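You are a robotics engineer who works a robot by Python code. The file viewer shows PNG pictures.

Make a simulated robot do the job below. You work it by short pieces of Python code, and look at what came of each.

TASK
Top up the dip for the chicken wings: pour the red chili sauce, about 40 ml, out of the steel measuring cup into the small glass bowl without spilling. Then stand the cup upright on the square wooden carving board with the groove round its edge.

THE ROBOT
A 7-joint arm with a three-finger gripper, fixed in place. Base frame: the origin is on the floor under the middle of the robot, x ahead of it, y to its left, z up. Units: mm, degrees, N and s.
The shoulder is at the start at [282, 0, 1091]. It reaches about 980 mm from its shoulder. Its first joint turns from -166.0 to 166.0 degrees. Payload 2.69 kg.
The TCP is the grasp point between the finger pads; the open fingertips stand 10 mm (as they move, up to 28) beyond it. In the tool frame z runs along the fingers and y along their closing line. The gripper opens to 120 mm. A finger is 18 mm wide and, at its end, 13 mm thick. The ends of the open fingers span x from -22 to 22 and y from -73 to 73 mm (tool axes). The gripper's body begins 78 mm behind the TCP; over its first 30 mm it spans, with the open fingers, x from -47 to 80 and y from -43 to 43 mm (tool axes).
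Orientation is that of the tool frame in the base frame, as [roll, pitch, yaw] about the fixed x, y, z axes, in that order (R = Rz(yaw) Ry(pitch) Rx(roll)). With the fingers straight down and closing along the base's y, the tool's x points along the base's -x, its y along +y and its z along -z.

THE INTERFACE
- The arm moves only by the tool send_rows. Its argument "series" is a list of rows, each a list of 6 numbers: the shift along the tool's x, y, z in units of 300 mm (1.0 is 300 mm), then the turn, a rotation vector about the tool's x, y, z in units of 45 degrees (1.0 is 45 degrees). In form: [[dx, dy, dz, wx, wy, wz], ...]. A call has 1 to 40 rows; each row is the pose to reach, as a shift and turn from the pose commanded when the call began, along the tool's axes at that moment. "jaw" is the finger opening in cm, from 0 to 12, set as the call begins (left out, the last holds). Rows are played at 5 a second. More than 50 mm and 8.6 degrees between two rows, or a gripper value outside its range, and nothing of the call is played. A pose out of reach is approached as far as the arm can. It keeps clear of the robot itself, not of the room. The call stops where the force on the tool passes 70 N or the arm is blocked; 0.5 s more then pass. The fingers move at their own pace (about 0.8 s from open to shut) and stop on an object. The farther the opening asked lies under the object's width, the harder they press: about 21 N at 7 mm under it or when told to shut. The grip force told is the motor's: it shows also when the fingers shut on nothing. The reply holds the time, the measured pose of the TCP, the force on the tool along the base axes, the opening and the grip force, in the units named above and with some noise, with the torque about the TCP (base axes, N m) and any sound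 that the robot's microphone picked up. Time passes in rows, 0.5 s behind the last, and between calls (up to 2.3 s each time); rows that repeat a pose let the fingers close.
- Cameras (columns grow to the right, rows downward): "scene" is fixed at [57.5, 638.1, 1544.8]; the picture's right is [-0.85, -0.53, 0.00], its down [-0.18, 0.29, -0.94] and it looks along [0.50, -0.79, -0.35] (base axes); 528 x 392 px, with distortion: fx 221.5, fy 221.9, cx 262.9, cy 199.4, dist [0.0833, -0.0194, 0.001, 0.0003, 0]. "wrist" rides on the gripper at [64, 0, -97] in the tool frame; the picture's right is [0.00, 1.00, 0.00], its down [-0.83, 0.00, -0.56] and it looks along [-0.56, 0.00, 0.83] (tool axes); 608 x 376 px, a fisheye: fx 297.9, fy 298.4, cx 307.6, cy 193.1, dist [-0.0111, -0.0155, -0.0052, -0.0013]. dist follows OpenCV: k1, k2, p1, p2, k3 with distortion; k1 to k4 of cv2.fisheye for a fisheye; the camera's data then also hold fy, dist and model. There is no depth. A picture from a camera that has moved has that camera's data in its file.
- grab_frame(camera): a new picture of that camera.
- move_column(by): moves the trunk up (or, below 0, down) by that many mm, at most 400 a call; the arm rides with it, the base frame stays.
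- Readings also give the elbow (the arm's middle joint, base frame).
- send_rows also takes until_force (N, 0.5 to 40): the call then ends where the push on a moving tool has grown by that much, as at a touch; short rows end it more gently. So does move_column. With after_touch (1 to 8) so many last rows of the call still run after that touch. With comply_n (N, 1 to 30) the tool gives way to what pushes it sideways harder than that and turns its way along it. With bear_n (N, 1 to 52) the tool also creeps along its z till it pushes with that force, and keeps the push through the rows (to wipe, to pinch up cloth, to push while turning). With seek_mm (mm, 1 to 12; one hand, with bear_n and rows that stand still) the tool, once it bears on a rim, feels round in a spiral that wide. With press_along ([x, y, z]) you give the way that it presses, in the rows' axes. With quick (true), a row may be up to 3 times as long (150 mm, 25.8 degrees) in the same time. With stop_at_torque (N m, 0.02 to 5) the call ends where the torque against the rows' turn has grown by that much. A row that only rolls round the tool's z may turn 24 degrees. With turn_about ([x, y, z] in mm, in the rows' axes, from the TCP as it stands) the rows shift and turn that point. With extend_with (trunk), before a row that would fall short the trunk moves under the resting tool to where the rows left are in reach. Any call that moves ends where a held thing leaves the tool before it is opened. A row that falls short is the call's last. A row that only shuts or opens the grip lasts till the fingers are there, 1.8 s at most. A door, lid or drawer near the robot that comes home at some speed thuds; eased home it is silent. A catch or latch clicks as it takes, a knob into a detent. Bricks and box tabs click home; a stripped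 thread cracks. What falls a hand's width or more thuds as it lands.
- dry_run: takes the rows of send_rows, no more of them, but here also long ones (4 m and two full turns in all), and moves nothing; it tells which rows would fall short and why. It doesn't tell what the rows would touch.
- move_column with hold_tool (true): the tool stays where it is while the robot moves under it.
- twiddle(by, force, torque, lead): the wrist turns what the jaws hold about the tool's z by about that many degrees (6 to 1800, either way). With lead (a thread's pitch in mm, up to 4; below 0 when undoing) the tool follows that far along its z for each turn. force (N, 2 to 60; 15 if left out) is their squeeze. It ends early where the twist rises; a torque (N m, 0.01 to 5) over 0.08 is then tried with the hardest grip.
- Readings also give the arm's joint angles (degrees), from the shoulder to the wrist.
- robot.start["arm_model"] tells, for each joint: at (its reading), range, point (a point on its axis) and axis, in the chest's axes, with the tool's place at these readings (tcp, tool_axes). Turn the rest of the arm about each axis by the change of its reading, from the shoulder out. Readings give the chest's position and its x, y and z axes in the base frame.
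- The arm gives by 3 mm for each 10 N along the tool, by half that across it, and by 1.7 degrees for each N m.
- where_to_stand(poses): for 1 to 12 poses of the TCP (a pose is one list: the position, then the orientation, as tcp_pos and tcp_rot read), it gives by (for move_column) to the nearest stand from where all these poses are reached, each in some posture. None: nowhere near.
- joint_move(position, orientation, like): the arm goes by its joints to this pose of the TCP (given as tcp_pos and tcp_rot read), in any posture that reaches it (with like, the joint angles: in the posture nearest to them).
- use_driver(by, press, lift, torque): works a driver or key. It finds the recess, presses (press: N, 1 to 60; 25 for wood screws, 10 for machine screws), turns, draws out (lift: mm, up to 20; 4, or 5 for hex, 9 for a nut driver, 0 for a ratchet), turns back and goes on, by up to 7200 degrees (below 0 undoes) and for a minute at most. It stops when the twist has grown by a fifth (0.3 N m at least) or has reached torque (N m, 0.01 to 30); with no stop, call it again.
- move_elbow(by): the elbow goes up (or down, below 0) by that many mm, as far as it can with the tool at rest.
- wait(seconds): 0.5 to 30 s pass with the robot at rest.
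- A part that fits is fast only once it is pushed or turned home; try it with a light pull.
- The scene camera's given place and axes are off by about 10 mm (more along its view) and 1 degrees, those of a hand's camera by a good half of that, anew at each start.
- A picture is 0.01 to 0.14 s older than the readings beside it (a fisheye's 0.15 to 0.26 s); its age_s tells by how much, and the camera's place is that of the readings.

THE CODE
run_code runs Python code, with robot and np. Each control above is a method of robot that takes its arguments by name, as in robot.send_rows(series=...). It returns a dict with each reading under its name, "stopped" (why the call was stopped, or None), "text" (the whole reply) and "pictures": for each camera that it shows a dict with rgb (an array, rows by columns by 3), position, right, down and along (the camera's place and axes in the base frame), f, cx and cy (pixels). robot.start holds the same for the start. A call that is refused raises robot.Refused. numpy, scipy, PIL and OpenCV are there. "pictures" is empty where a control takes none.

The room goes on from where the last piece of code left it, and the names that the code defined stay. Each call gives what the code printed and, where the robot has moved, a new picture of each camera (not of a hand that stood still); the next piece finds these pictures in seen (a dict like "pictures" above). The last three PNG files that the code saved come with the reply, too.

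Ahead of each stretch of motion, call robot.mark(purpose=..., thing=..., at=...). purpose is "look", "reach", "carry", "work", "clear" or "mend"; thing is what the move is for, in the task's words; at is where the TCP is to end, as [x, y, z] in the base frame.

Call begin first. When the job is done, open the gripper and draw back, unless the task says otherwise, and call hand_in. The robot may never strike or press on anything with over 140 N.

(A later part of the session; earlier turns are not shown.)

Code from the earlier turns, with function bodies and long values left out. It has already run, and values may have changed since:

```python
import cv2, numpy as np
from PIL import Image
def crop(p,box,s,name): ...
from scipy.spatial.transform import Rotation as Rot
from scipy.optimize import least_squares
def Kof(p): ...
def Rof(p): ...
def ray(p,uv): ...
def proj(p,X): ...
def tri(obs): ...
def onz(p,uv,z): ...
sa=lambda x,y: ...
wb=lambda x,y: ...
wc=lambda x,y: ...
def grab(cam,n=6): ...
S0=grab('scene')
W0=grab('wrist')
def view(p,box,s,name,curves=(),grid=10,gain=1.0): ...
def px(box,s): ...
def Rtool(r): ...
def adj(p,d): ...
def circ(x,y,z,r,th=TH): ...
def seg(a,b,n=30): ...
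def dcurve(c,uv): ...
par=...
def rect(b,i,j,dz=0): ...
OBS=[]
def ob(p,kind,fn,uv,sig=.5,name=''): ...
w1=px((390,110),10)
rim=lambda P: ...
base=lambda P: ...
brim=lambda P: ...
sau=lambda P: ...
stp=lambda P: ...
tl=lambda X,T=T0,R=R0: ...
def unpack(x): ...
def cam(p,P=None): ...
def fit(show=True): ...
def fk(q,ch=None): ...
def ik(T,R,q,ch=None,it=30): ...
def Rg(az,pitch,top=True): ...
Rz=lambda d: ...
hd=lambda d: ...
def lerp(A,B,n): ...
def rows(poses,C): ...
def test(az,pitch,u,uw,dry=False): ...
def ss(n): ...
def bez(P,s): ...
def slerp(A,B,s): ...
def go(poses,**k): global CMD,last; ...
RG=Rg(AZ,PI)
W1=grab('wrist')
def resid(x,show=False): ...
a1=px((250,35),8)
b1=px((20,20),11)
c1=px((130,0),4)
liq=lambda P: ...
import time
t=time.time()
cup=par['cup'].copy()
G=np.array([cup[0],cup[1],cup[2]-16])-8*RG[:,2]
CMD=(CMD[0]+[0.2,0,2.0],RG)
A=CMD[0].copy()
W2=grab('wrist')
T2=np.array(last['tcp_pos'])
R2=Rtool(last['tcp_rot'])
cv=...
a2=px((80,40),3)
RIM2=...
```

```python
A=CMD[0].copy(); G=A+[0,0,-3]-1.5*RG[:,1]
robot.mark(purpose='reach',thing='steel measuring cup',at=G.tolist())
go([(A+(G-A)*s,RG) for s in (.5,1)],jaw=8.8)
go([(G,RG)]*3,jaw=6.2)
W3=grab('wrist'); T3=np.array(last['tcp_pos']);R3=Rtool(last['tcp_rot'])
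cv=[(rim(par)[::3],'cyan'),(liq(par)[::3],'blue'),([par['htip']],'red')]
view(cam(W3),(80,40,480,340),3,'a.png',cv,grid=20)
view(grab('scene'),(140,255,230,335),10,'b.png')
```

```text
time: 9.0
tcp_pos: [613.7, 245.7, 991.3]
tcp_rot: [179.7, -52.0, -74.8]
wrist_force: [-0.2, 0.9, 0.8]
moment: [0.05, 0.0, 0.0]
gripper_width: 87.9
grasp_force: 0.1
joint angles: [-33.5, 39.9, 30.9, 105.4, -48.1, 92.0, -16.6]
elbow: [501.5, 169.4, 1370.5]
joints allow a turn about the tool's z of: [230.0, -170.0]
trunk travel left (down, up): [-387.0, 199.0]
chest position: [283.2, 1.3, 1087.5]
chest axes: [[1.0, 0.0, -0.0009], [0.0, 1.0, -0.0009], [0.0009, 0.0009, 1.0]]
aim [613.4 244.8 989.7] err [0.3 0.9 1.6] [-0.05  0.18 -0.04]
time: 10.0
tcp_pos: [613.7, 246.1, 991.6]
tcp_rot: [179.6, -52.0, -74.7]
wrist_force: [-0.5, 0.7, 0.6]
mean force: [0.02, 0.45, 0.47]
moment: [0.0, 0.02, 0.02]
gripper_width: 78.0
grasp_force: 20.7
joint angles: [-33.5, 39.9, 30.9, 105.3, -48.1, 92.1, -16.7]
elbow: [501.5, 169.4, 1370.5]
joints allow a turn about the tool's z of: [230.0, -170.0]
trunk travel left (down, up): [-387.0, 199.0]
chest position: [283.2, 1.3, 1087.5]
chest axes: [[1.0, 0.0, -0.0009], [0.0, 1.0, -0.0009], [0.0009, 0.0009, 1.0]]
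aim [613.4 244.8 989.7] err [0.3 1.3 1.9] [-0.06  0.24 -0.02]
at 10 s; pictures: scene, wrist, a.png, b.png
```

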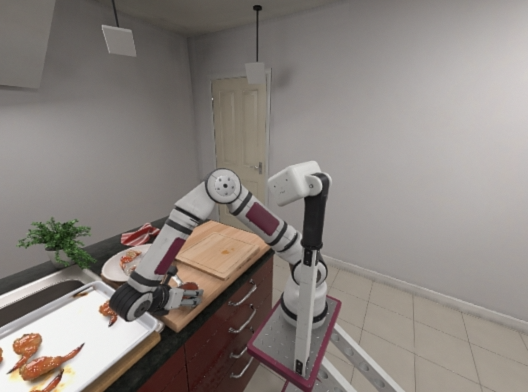

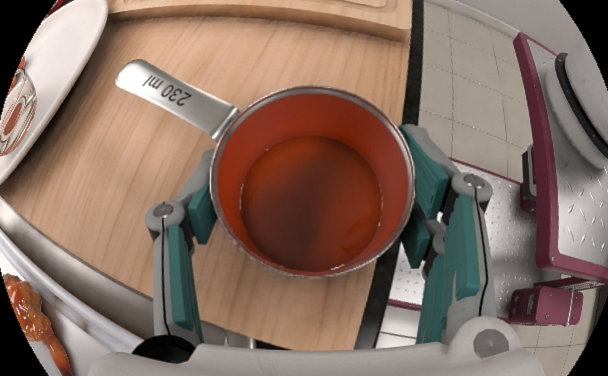

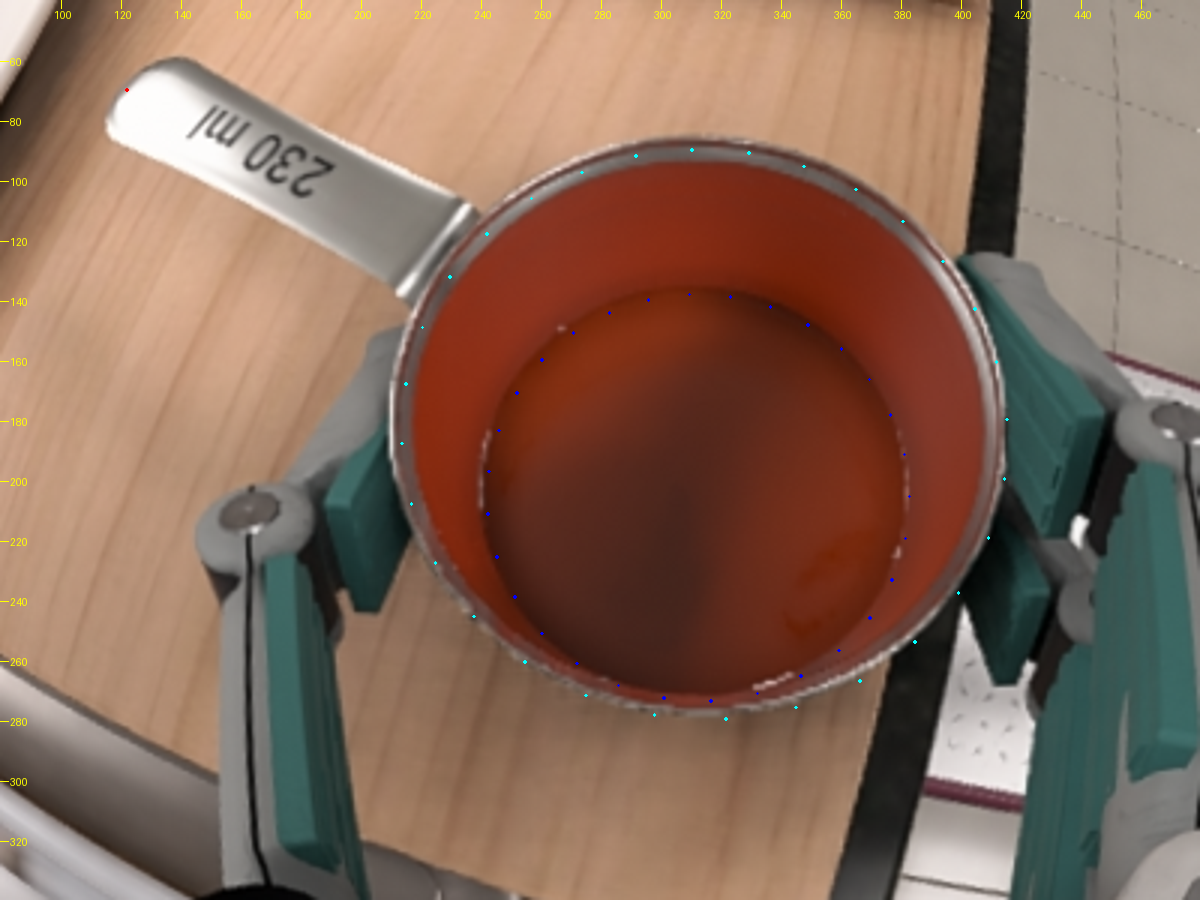

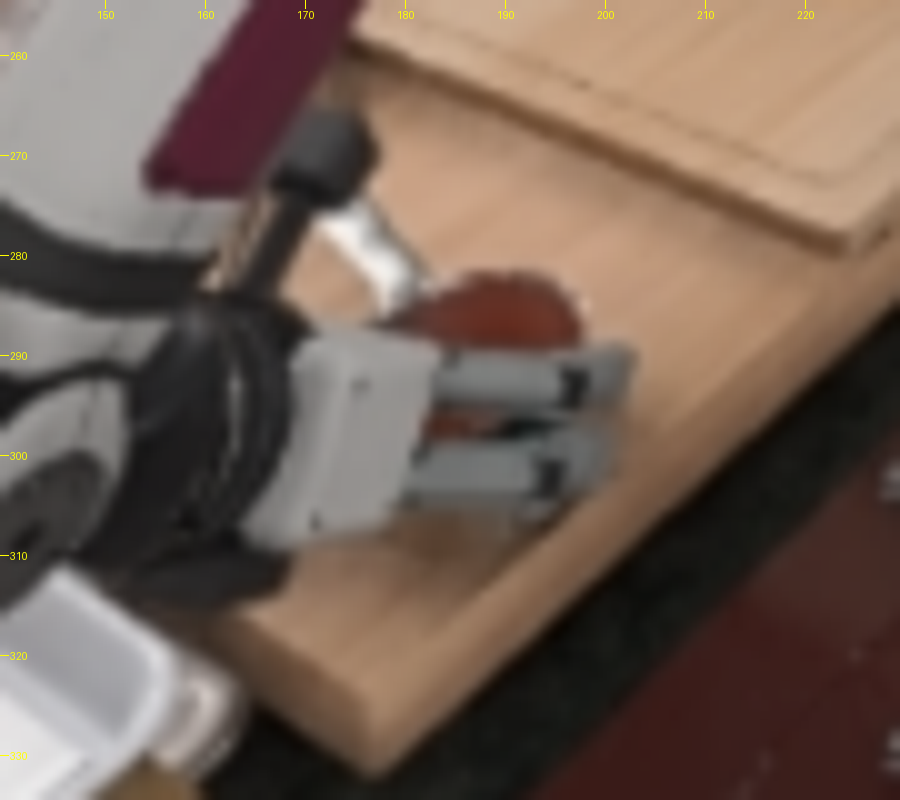

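```python
def polar_rim(p,c0=(311,182),r0=98):
    # edge of the red inner wall, a circle fixed in the cup
    im=np.asarray(p['rgb'],np.float32); out=[]
    for a in np.radians(np.arange(0,360,6)):
        r=np.arange(r0-22,r0+14,.25); u=c0[0]+r*np.cos(a); v=c0[1]+r*np.sin(a)*.94
        s=cv2.remap(im,u[None].astype(np.float32),v[None].astype(np.float32),cv2.INTER_LINEAR)[0]
        red=(s[:,0]-s[:,1])/(s[:,0]+1); k=np.argmax(red<.45)
        if k>0: out.append((u[k],v[k]))
    return np.array(out)
E2=polar_rim(W2,(306,184)); E3=polar_rim(W3)
A=CMD[0].copy(); B=A+[6,1,45]
robot.mark(purpose='carry',thing='steel measuring cup',at=B.tolist())
go([(bez([A,A+[0,0,25],B],s),RG) for s in ss(6)])
W4=grab('wrist'); T4=np.array(last['tcp_pos']);R4=Rtool(last['tcp_rot']); E4=polar_rim(W4)
for E in(E2,E3,E4): print(len(E),cv2.fitEllipse(E.astype(np.float32)))
view(cam(W4),(80,40,480,340),3,'a.png',grid=20)
```

```text
time: 11.6
tcp_pos: [619.6, 245.4, 1035.5]
tcp_rot: [179.6, -52.0, -74.7]
wrist_force: [-0.7, -0.7, -1.2]
moment: [0.01, -0.02, 0.0]
gripper_width: 78.0
grasp_force: 20.7
joint angles: [-32.6, 35.7, 31.5, 103.1, -46.7, 95.8, -21.5]
elbow: [487.4, 154.6, 1391.0]
joints allow a turn about the tool's z of: [210.0, -160.0]
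trunk travel left (down, up): [-387.0, 199.0]
chest position: [283.2, 1.3, 1087.5]
chest axes: [[1.0, 0.0, -0.0009], [0.0, 1.0, -0.0009], [0.0009, 0.0009, 1.0]]
aim [ 619.4  245.8 1034.7] err [ 0.2 -0.4  0.8] [-0.06  0.24 -0.02]
60 ((305.87451171875, 185.1677703857422), (175.5668182373047, 185.32421875), 83.08031463623047)
60 ((311.92718505859375, 183.0141143798828), (179.61021423339844, 190.87892150878906), 92.59252166748047)
59 ((311.9048767089844, 182.66436767578125), (177.68975830078125, 189.73716735839844), 92.53761291503906)
at 12 s; pictures: scene, wrist, a.png
```

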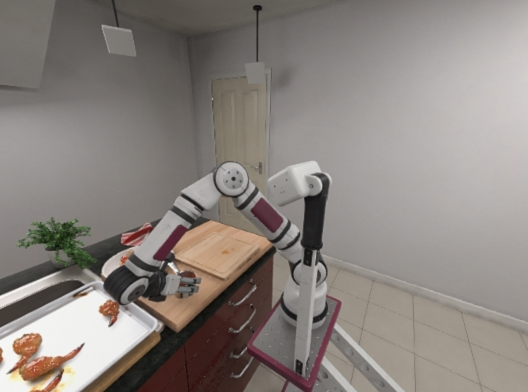

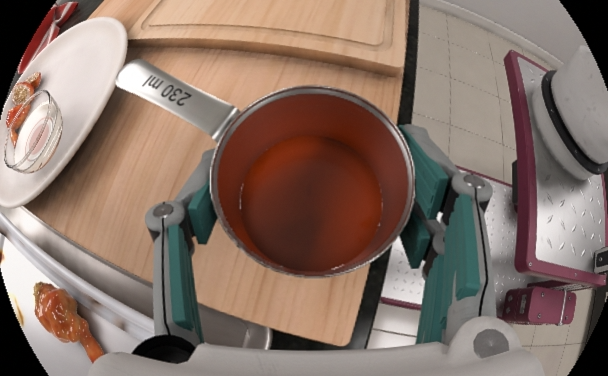

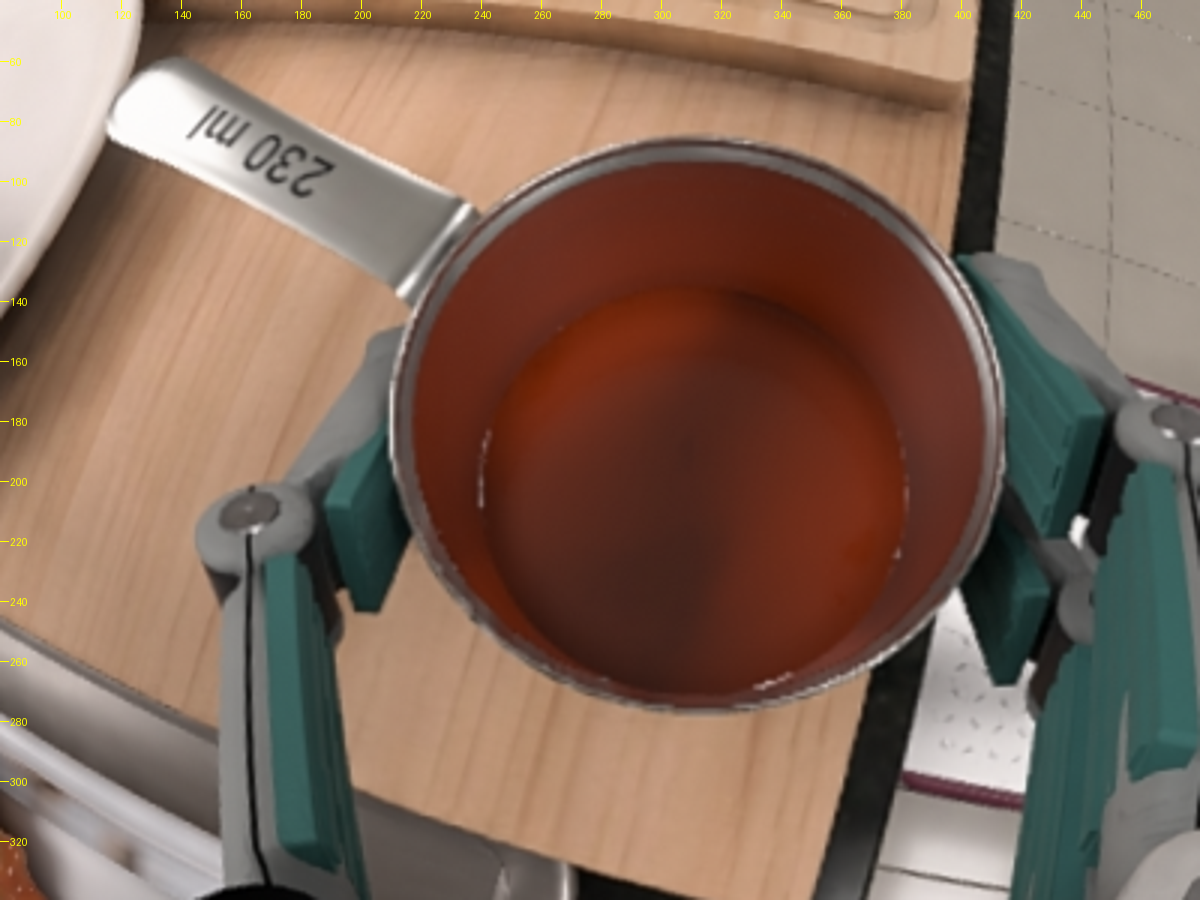

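```python
RIM4=a2((394,420),(402,495),(445,580),(560,682),(700,712),(810,692),(900,640),(970,560),(1002,430),(975,305),(900,212),(800,156),(700,140),(610,152),(525,188),(422,305))
C2=cam(W2); C4=cam(W4); cup=par['cup'].copy()
# cup-fixed points from the level view: handle marks
Hm2=a2((124,98),(460,217),(392,305),(326,178),(188,142)); Hm4=a2((126,85),(469,205),(399,293),(333,165),(191,128))
Hw=onz(C2,Hm2,cup[2])-cup[:3]
def f(x):
    R=Rot.from_rotvec(np.radians(x[3:])).as_matrix()
    return np.r_[dcurve(proj(C4,circ(0,0,0,cup[3])@R.T+x[:3]),RIM4),(proj(C4,Hw@R.T+x[:3])-Hm4).ravel()]
s=least_squares(f,np.r_[cup[:3]+[6,1,45],0,0,0]); print(s.x.round(2),np.abs(s.fun).max().round(2))
cT=R4.T@(s.x[:3]-T4); Rc=Rot.from_rotvec(np.radians(s.x[3:])).as_matrix(); print('rim centre in tool',cT, 'world',s.x[:3]-T4)
U=-89
Cw=Rc@Rz(U)      # cup frame: x to lip, z axis
CT=R4.T@Cw
lipT=cT+CT[:,0]*cup[3]; print('lip in tool',lipT)
# volume kept against tilt
g=np.mgrid[-39:39:1.,-39:39:1.,-49.5:0:1.].reshape(3,-1).T; g=g[np.hypot(g[:,0],g[:,1])<38.5+g[:,2]*3.6/50]
for t in (0,45,50,55,60,65,70,75,80,85):
    a=np.radians(t); print(t,round(((-(g[:,0]-38.5)*np.sin(a)+g[:,2]*np.cos(a))<0).sum()/1000,1),end='; ')
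UW=-70
def pour_pose(t,back,h,b=None,uw=None):
    b=par['bowl'][:3] if b is None else b; uw=UW if uw is None else uw
    R=Rz(uw)@Rot.from_euler('y',t,degrees=True).as_matrix()@CT.T
    return (b+[0,0,h]-back*hd(uw)-R@lipT,R)
def box(x,y,z,n=6): return np.array([[a,b,c] for a in np.linspace(*x,n) for b in np.linspace(*y,n) for c in np.linspace(*z,n*2)])
cupP=np.concatenate([circ(0,0,-d,40-d*4/51) for d in np.linspace(0,51,18)])@CT.T+cT
fingP=np.r_[box((-22,22),(39,53),(-20,26)),box((-9,9),(-53,-39),(-20,26)),box((-24,24),(39,64),(-78,-15)),box((-11,11),(-64,-39),(-78,-15))]
bodyP=np.r_[box((-47,47),(-45,45),(-160,-78)),box((40,88),(-20,20),(-125,-78))]
handP=(seg(Hw[0],Hw[1])@Rc.T+s.x[:3]-T4)@R4
def clear(P):
    b=par['bowl']; o=[]
    for Q in(cupP,fingP,bodyP,handP):
        X=Q@P[1].T+P[0]; o.append((int(np.hypot(np.hypot(X[:,0]-b[0],X[:,1]-b[1])-b[3],X[:,2]-b[2]).min()),int(X[:,2].min())))
    return o
print()
for t,bk,h in[(40,16,48),(55,12,34),(62,11,28),(70,10,24),(80,9,20),(90,8,17),(105,6,17),(120,5,18)]:
    P=pour_pose(t,bk,h); print(t,P[0].round(0),clear(P))
view(C4,(0,60,110,210),7,'a.png',[(brim(par)[::3],'blue')])
```

```text
[ 620.82  239.98 1047.51   -0.92    0.47   -0.07] 0.7
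rim centre in tool [12.87675479  0.2739953  -3.02025525] world [ 1.21957365 -5.41643885 12.00760839]
lip in tool [36.78336176  9.8091618  26.63297635]
0 211.8; 45 61.7; 50 47.0; 55 35.8; 60 26.4; 65 18.5; 70 12.0; 75 6.7; 80 2.6; 85 0.1; 
40 [ 884.  297. 1067.] [(14, 1010), (38, 1028), (142, 1125), (60, 1049)]
55 [ 887.  287. 1063.] [(13, 1006), (27, 1025), (129, 1127), (49, 1036)]
62 [ 889.  283. 1061.] [(12, 1005), (22, 1020), (119, 1116), (44, 1030)]
70 [ 891.  277. 1061.] [(13, 1008), (20, 1018), (108, 1101), (41, 1026)]
80 [ 894.  269. 1061.] [(16, 1013), (18, 1016), (95, 1081), (38, 1023)]
90 [ 897.  261. 1061.] [(18, 1015), (17, 1015), (85, 1061), (35, 1020)]
105 [ 901.  248. 1062.] [(27, 1015), (19, 1018), (75, 1032), (34, 1020)]
120 [ 906.  236. 1062.] [(30, 1016), (23, 1021), (66, 1003), (33, 1020)]
at 12 s; pictures: a.png
```

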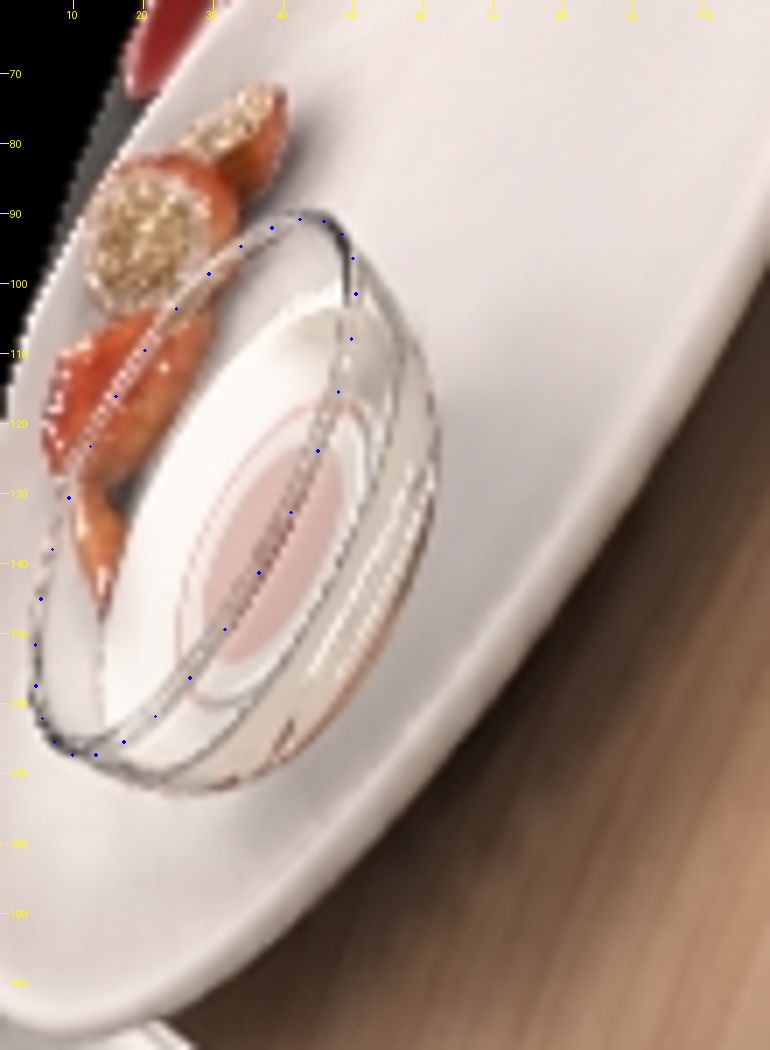

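```python
P35=pour_pose(35,16,53); A=CMD
Pl=pour_pose(0,16,53)
def carry(s):
    k=np.clip((s-.45)/.55,0,1); k=k**1.6
    R=slerp(A[1],Pl[1],s); R=Rot.from_rotvec(np.radians(35*k)*hd(U+(UW-U)*s+90)).as_matrix()@R
    return (bez([A[0],A[0]+[40,8,40],P35[0]+[-90,10,12],P35[0]],s),R)
path=[carry(s) for s in ss(22)]
for P in path[8::2]: print(P[0].round(0),clear(P))
plan=[(55,12,34),(62,11,28),(70,10,24),(80,9,20),(90,8,17),(105,6,17),(120,5,18)]
d=robot.dry_run(series=rows(path+[pour_pose(*a) for a in plan],CMD))['text']; print(d)
if 'every row' in d and min(clear(P)[0][0] for P in path)>=12:
    robot.mark(purpose='carry',thing='steel measuring cup to the small glass bowl',at=P35[0].tolist())
    go(path)
    W5=grab('wrist'); T5=np.array(last['tcp_pos']);R5=Rtool(last['tcp_rot'])
    cv=[(brim(par)[::2],'blue'),((circ(0,0,0,cup[3])[::3]@CT.T+cT)@R5.T+T5,'cyan'),([R5@lipT+T5],'yellow')]
    view(cam(W5),(190,20,450,290),4,'a.png',cv,grid=20)
    S5=grab('scene'); view(cam(S5),(70,200,190,300),9,'b.png',cv)
```

```text
[ 694.  268. 1065.] [(134, 1026), (124, 1031), (208, 1076), (90, 1077)]
[ 732.  279. 1071.] [(100, 1031), (97, 1037), (191, 1083), (83, 1082)]
[ 774.  289. 1073.] [(67, 1030), (75, 1037), (178, 1093), (82, 1080)]
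[ 813.  296. 1073.] [(42, 1025), (65, 1036), (169, 1103), (76, 1075)]
[ 846.  300. 1072.] [(26, 1019), (60, 1033), (160, 1112), (72, 1067)]
[ 869.  300. 1070.] [(18, 1015), (49, 1030), (152, 1118), (67, 1059)]
[ 881.  299. 1068.] [(14, 1012), (42, 1029), (146, 1121), (64, 1055)]
every row is in reach
time: 16.4
tcp_pos: [883.6, 299.9, 1068.1]
tcp_rot: [-171.5, -16.9, -61.1]
wrist_force: [0.3, 0.1, -1.1]
moment: [-0.03, 0.0, 0.0]
gripper_width: 78.0
grasp_force: 20.7
joint angles: [-11.7, 47.4, 41.8, 64.8, -49.5, 76.4, -65.9]
elbow: [578.3, 88.3, 1333.2]
joints allow a turn about the tool's z of: [290.0, -110.0]
trunk travel left (down, up): [-387.0, 199.0]
chest position: [284.5, -0.0, 1088.4]
chest axes: [[1.0, -0.0001, -0.0011], [0.0001, 1.0, -0.0008], [0.0011, 0.0008, 1.0]]
aim [ 883.1  298.7 1068. ] err [0.5 1.2 0.1] [-0.18  0.17  0.04]
at 16 s; pictures: scene, wrist, a.png, b.png
```

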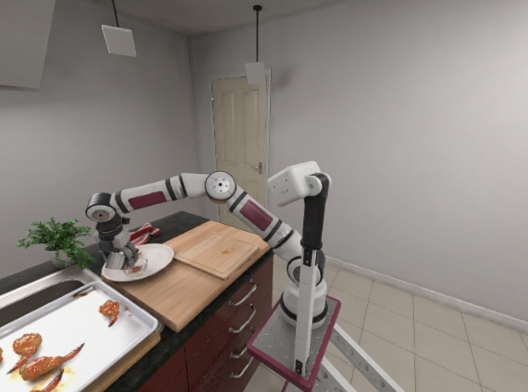

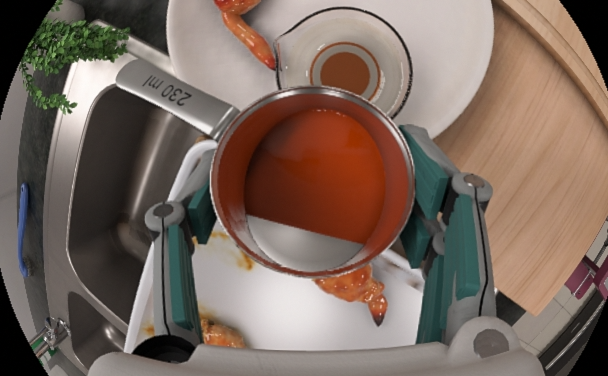

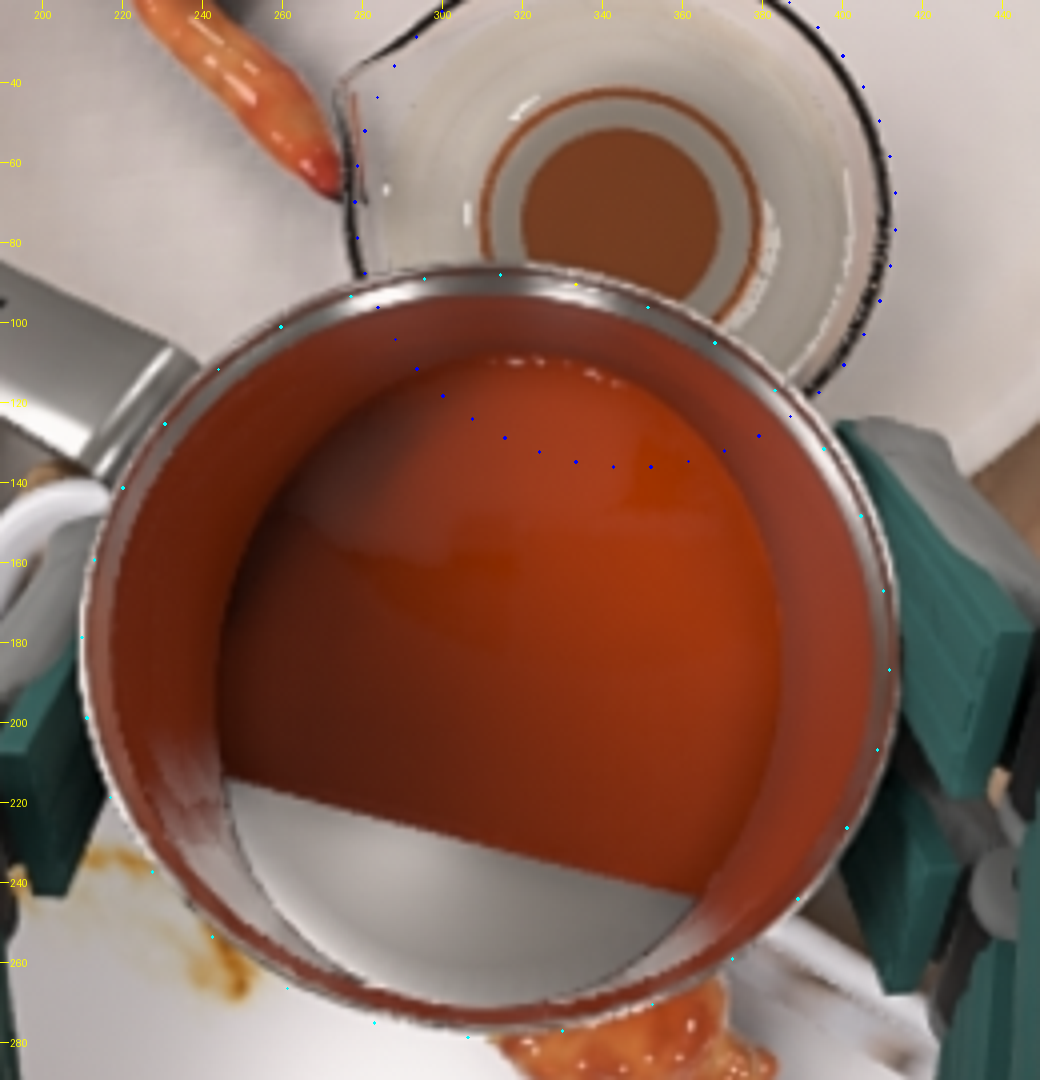

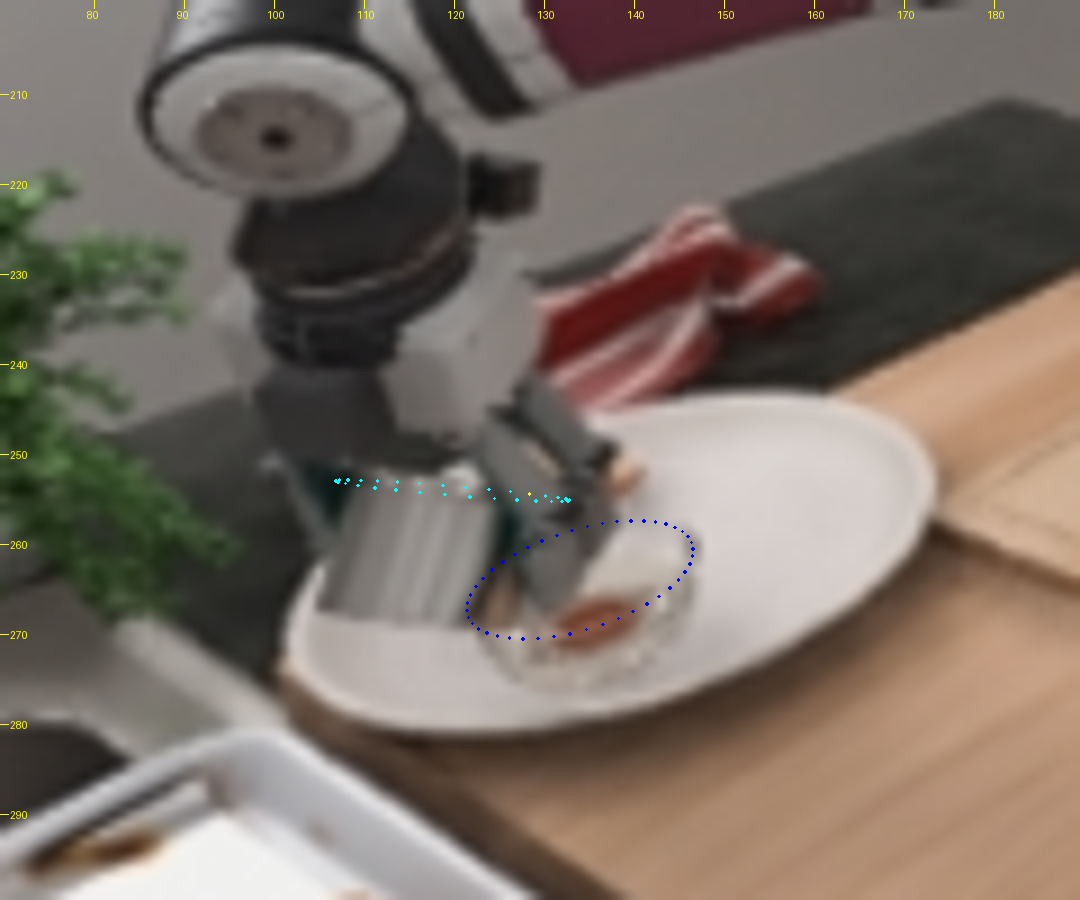

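```python
from scipy.interpolate import PchipInterpolator as PC
tab=np.array([(35,16,53),(45,14,44),(55,12,34),(62,11,28),(70,10,24),(80,9,20),(90,8,17),(105,6,17),(120,5,18)],float)
fb=PC(tab[:,0],tab[:,1:])
pp=lambda t:pour_pose(t,*fb(t))
tt=PC([0,1,3,7,28,37,39,40],[35,36,40.5,51,90,111,114.3,115])(np.arange(1,41)); print(tt.round(0))
path=[pp(t) for t in tt]
d=robot.dry_run(series=rows(path,CMD))['text']; print(d)
if 'every row' in d:
    robot.mark(purpose='work',thing='pour the red chili sauce into the small glass bowl',at=path[-1][0].tolist())
    go(path)
    W6=grab('wrist',3); T6=np.array(last['tcp_pos']);R6=Rtool(last['tcp_rot'])
    cv=[(brim(par)[::2],'blue'),([R6@lipT+T6],'yellow')]
    view(cam(W6),(190,0,470,290),4,'a.png',cv,grid=20)
    S6=grab('scene'); view(cam(S6),(70,200,190,300),9,'b.png')
```

```text
[ 36.  38.  40.  43.  46.  49.  51.  53.  55.  57.  59.  61.  63.  65.  67.  68.  70.  72.  73.  75.  77.  79.  80.  82.  84.  86.  88.  90.  92.  95.  97.
 100. 102. 104. 107. 109. 111. 113. 114. 115.]
every row is in reach
time: 24.9
tcp_pos: [905.1, 238.8, 1063.4]
tcp_rot: [-152.6, 61.7, -52.0]
wrist_force: [0.0, 0.1, -0.2]
moment: [0.0, 0.02, -0.03]
gripper_width: 78.0
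grasp_force: 20.9
joint angles: [29.5, 75.5, 79.1, 69.1, -8.5, 60.9, -95.1]
elbow: [631.9, -151.5, 1181.6]
joints allow a turn about the tool's z of: [300.0, -100.0]
trunk travel left (down, up): [-387.0, 199.0]
chest position: [282.2, 0.7, 1088.5]
chest axes: [[1.0, 0.0, -0.0012], [0.0, 1.0, 0.0], [0.0012, 0.0, 1.0]]
aim [ 904.5  239.9 1062.3] err [ 0.6 -1.1  1.1] [-0.06 -0.09 -0.1 ]
at 26 s; pictures: scene, wrist, a.png, b.png
```

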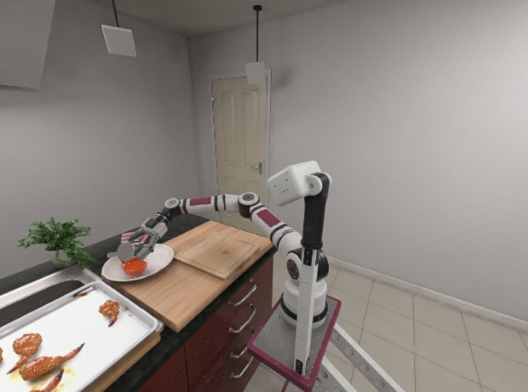

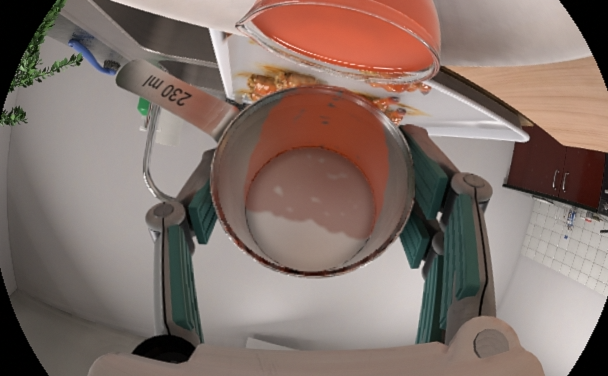

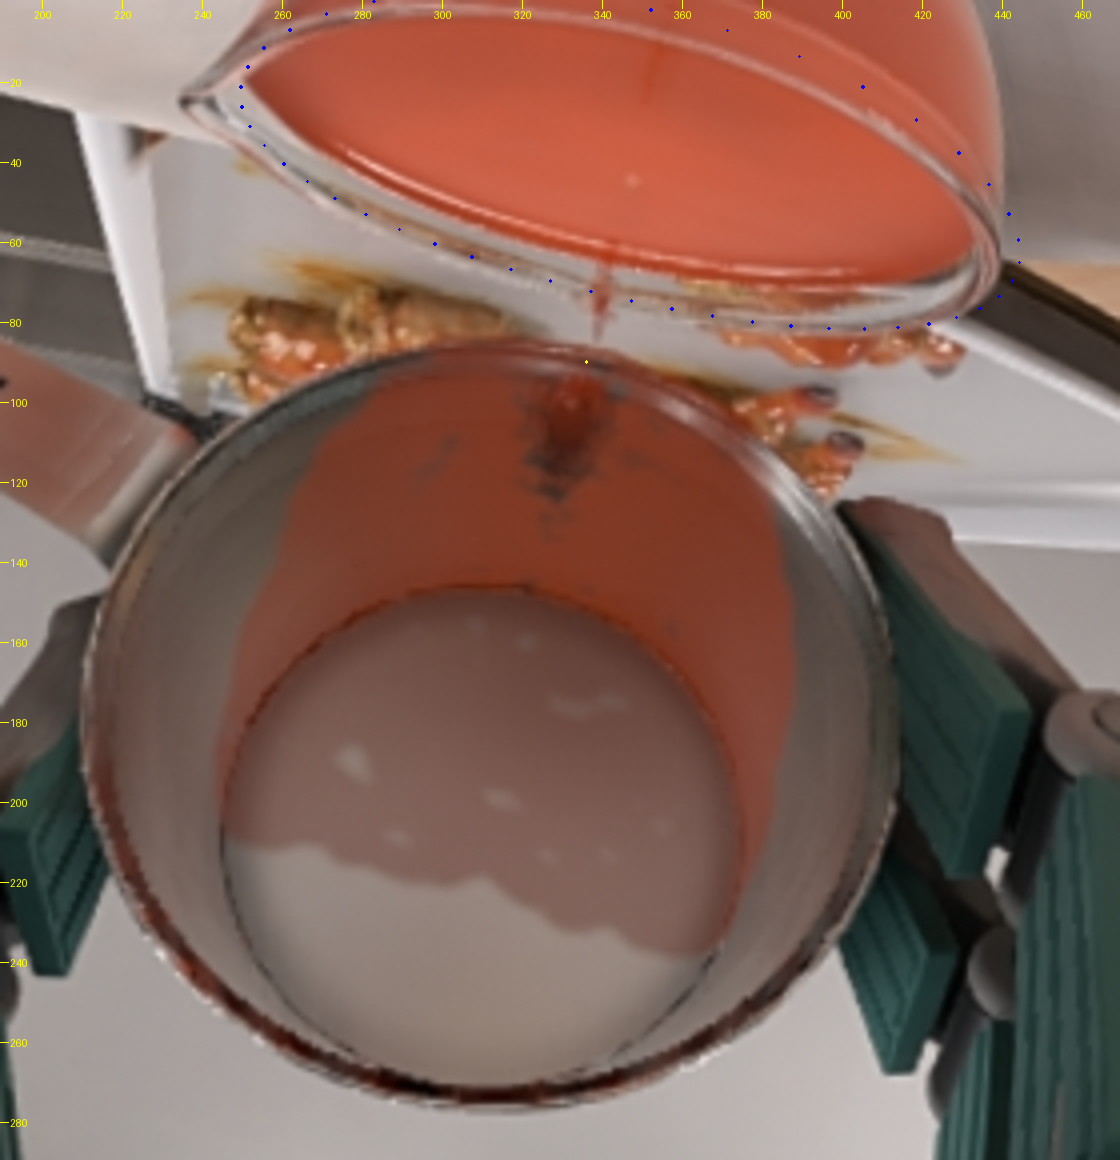

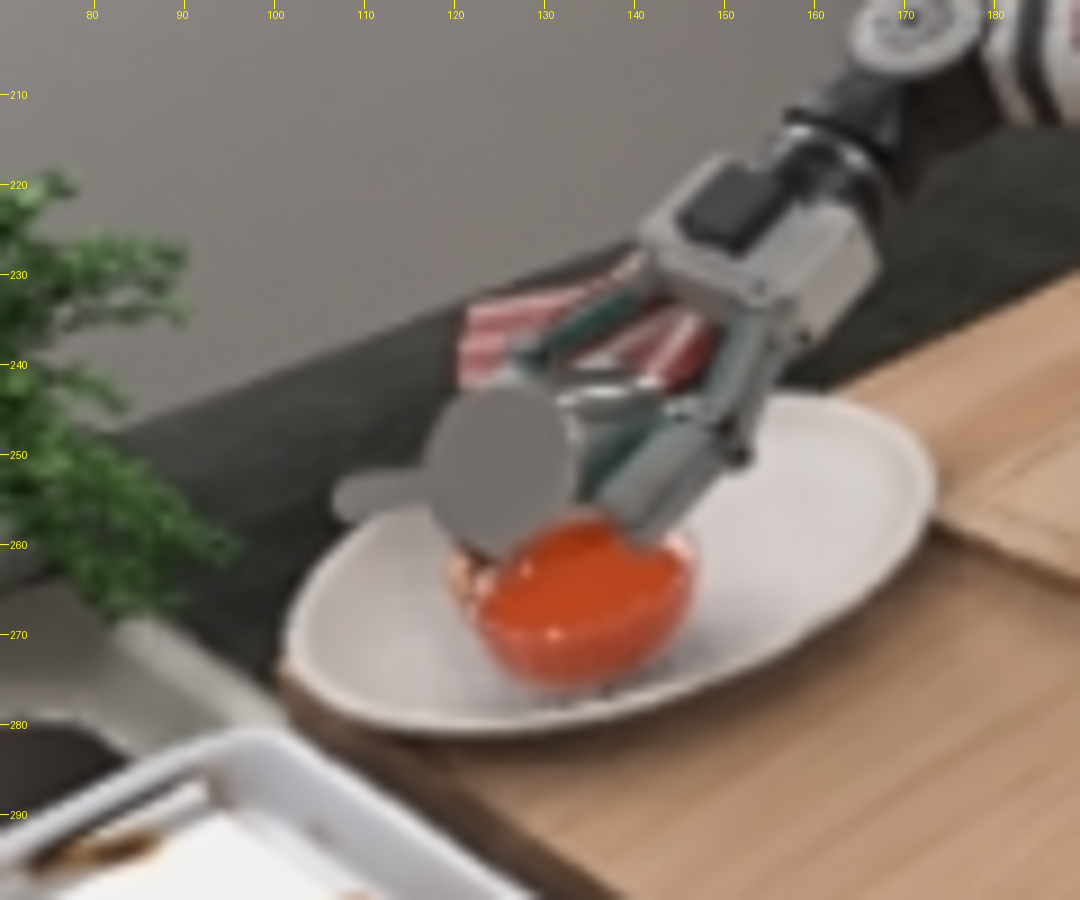

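```python
print(robot.wait(seconds=2)['text'])
W7=grab('wrist',2)
view(W7,(190,0,470,290),4,'a.png',grid=20)
cb=par['carv']; ctr=rect(cb,.5,.5); print('board centre',ctr.round(0),[rect(cb,i,j).round(0) for i,j in((0,0),(0,1),(1,1),(1,0))])
spot=np.array([785,-25.]); 
view(cam(W0),(140,100,360,290),5,'b.png',[(circ(*spot,cb[2],37)[::2],'blue')],grid=20)
```

```text
time: 28.5
tcp_pos: [905.3, 238.4, 1063.3]
tcp_rot: [-152.5, 61.6, -51.9]
wrist_force: [-0.4, 0.4, -2.0]
mean force: [0.09, 0.04, -0.67]
moment: [-0.04, -0.01, -0.02]
gripper_width: 78.0
grasp_force: 21.3
joint angles: [29.6, 75.5, 79.1, 69.1, -8.4, 60.9, -95.1]
elbow: [631.9, -151.5, 1181.6]
trunk travel left (down, up): [-387.0, 199.0]
chest position: [282.2, 0.7, 1088.5]
chest axes: [[1.0, 0.0, -0.0012], [0.0, 1.0, -0.0001], [0.0012, 0.0001, 1.0]]
board centre [731. -37. 964.] [array([579.,  95., 964.]), array([ 593., -184.,  964.]), array([ 883., -170.,  964.]), array([869., 109., 964.])]
at 28 s; pictures: scene, wrist, a.png, b.png
```

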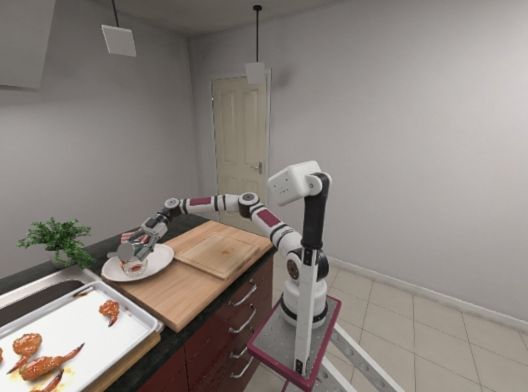

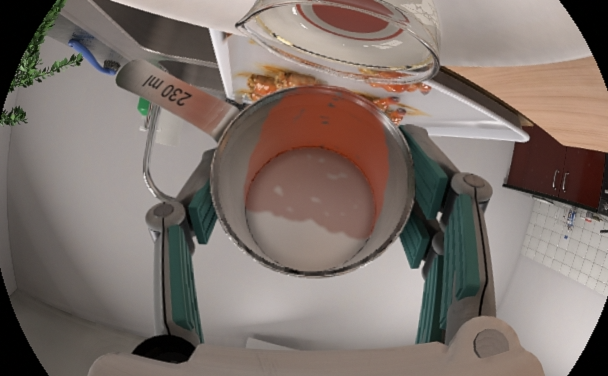

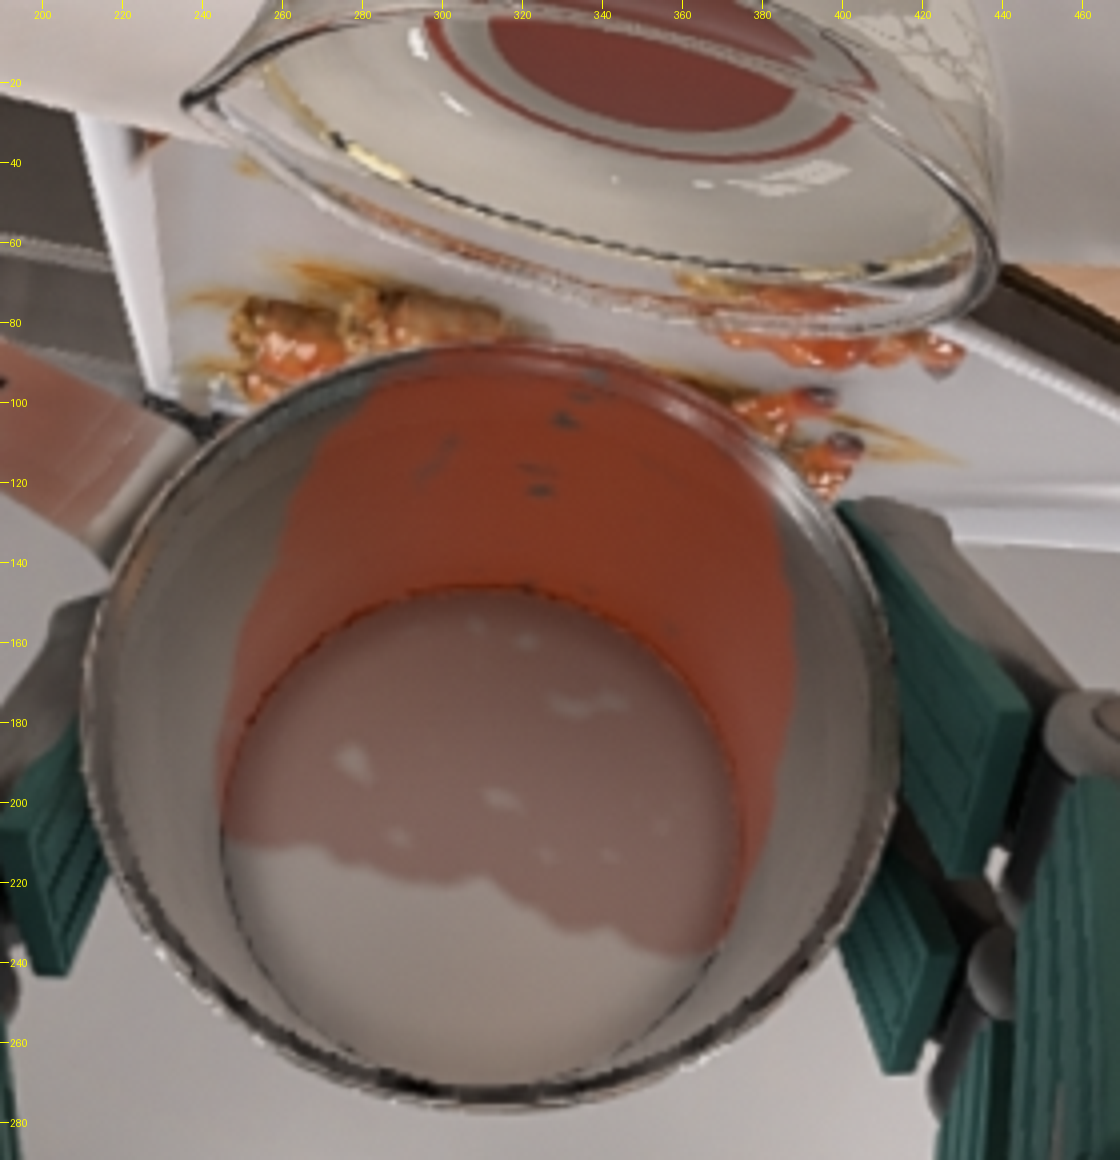

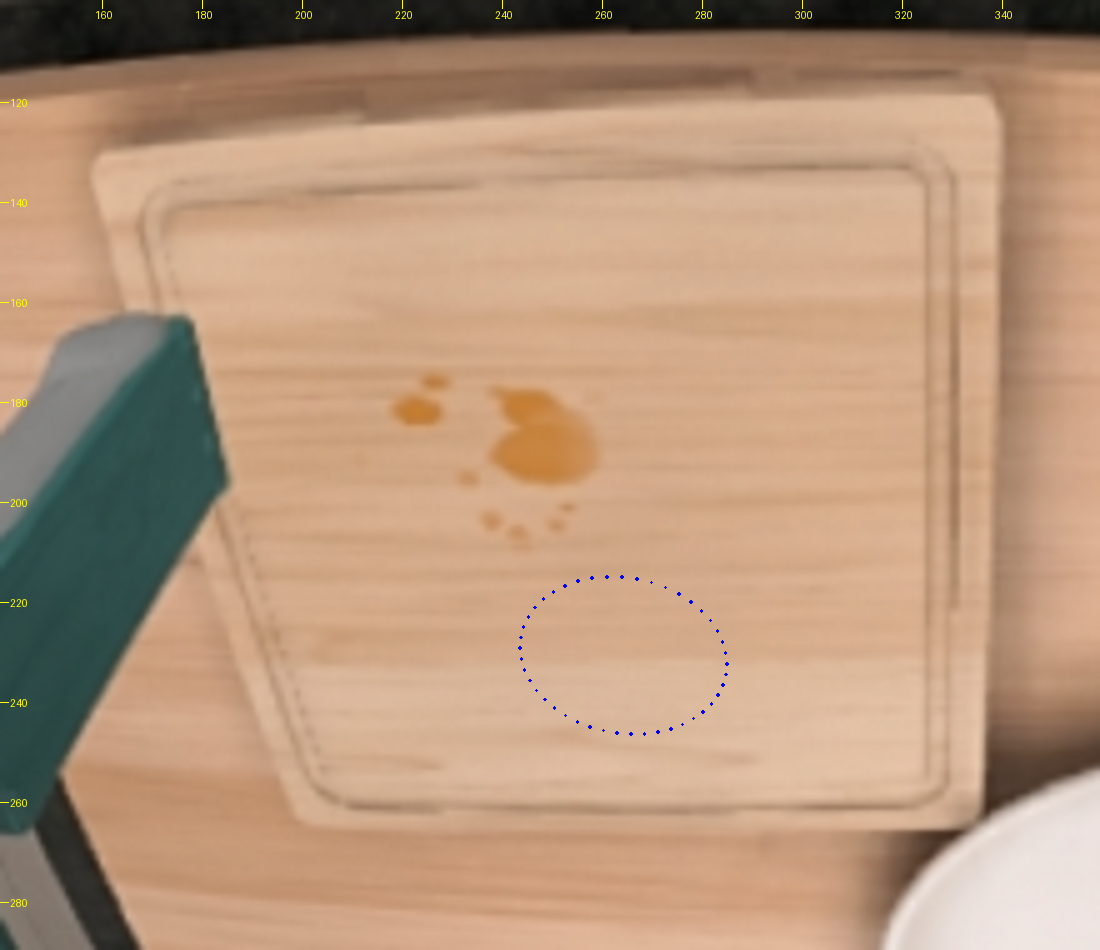

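```python
S7=grab('scene'); W8=grab('wrist',3)
def tile(ps,box,s,name):
    ims=[Image.fromarray(np.clip(np.asarray(p['rgb']),0,255).astype(np.uint8)).crop(box) for p in ps]
    ims=[i.resize((int(i.width*s),int(i.height*s)),Image.BICUBIC) for i in ims]
    w,h=ims[0].size; o=Image.new('RGB',(w*2,h*((len(ims)+1)//2)))
    for k,i in enumerate(ims): o.paste(i,((k%2)*w,(k//2)*h))
    o.save(name)
tile([S0,S5,S6,S7],(95,235,185,300),8,'a.png')
view(W8,(100,0,608,200),3,'b.png',grid=0)
view(W5,(250,0,440,130),7,'c.png',grid=0)
```

```text
at 28 s; pictures: a.png, b.png, c.png
```

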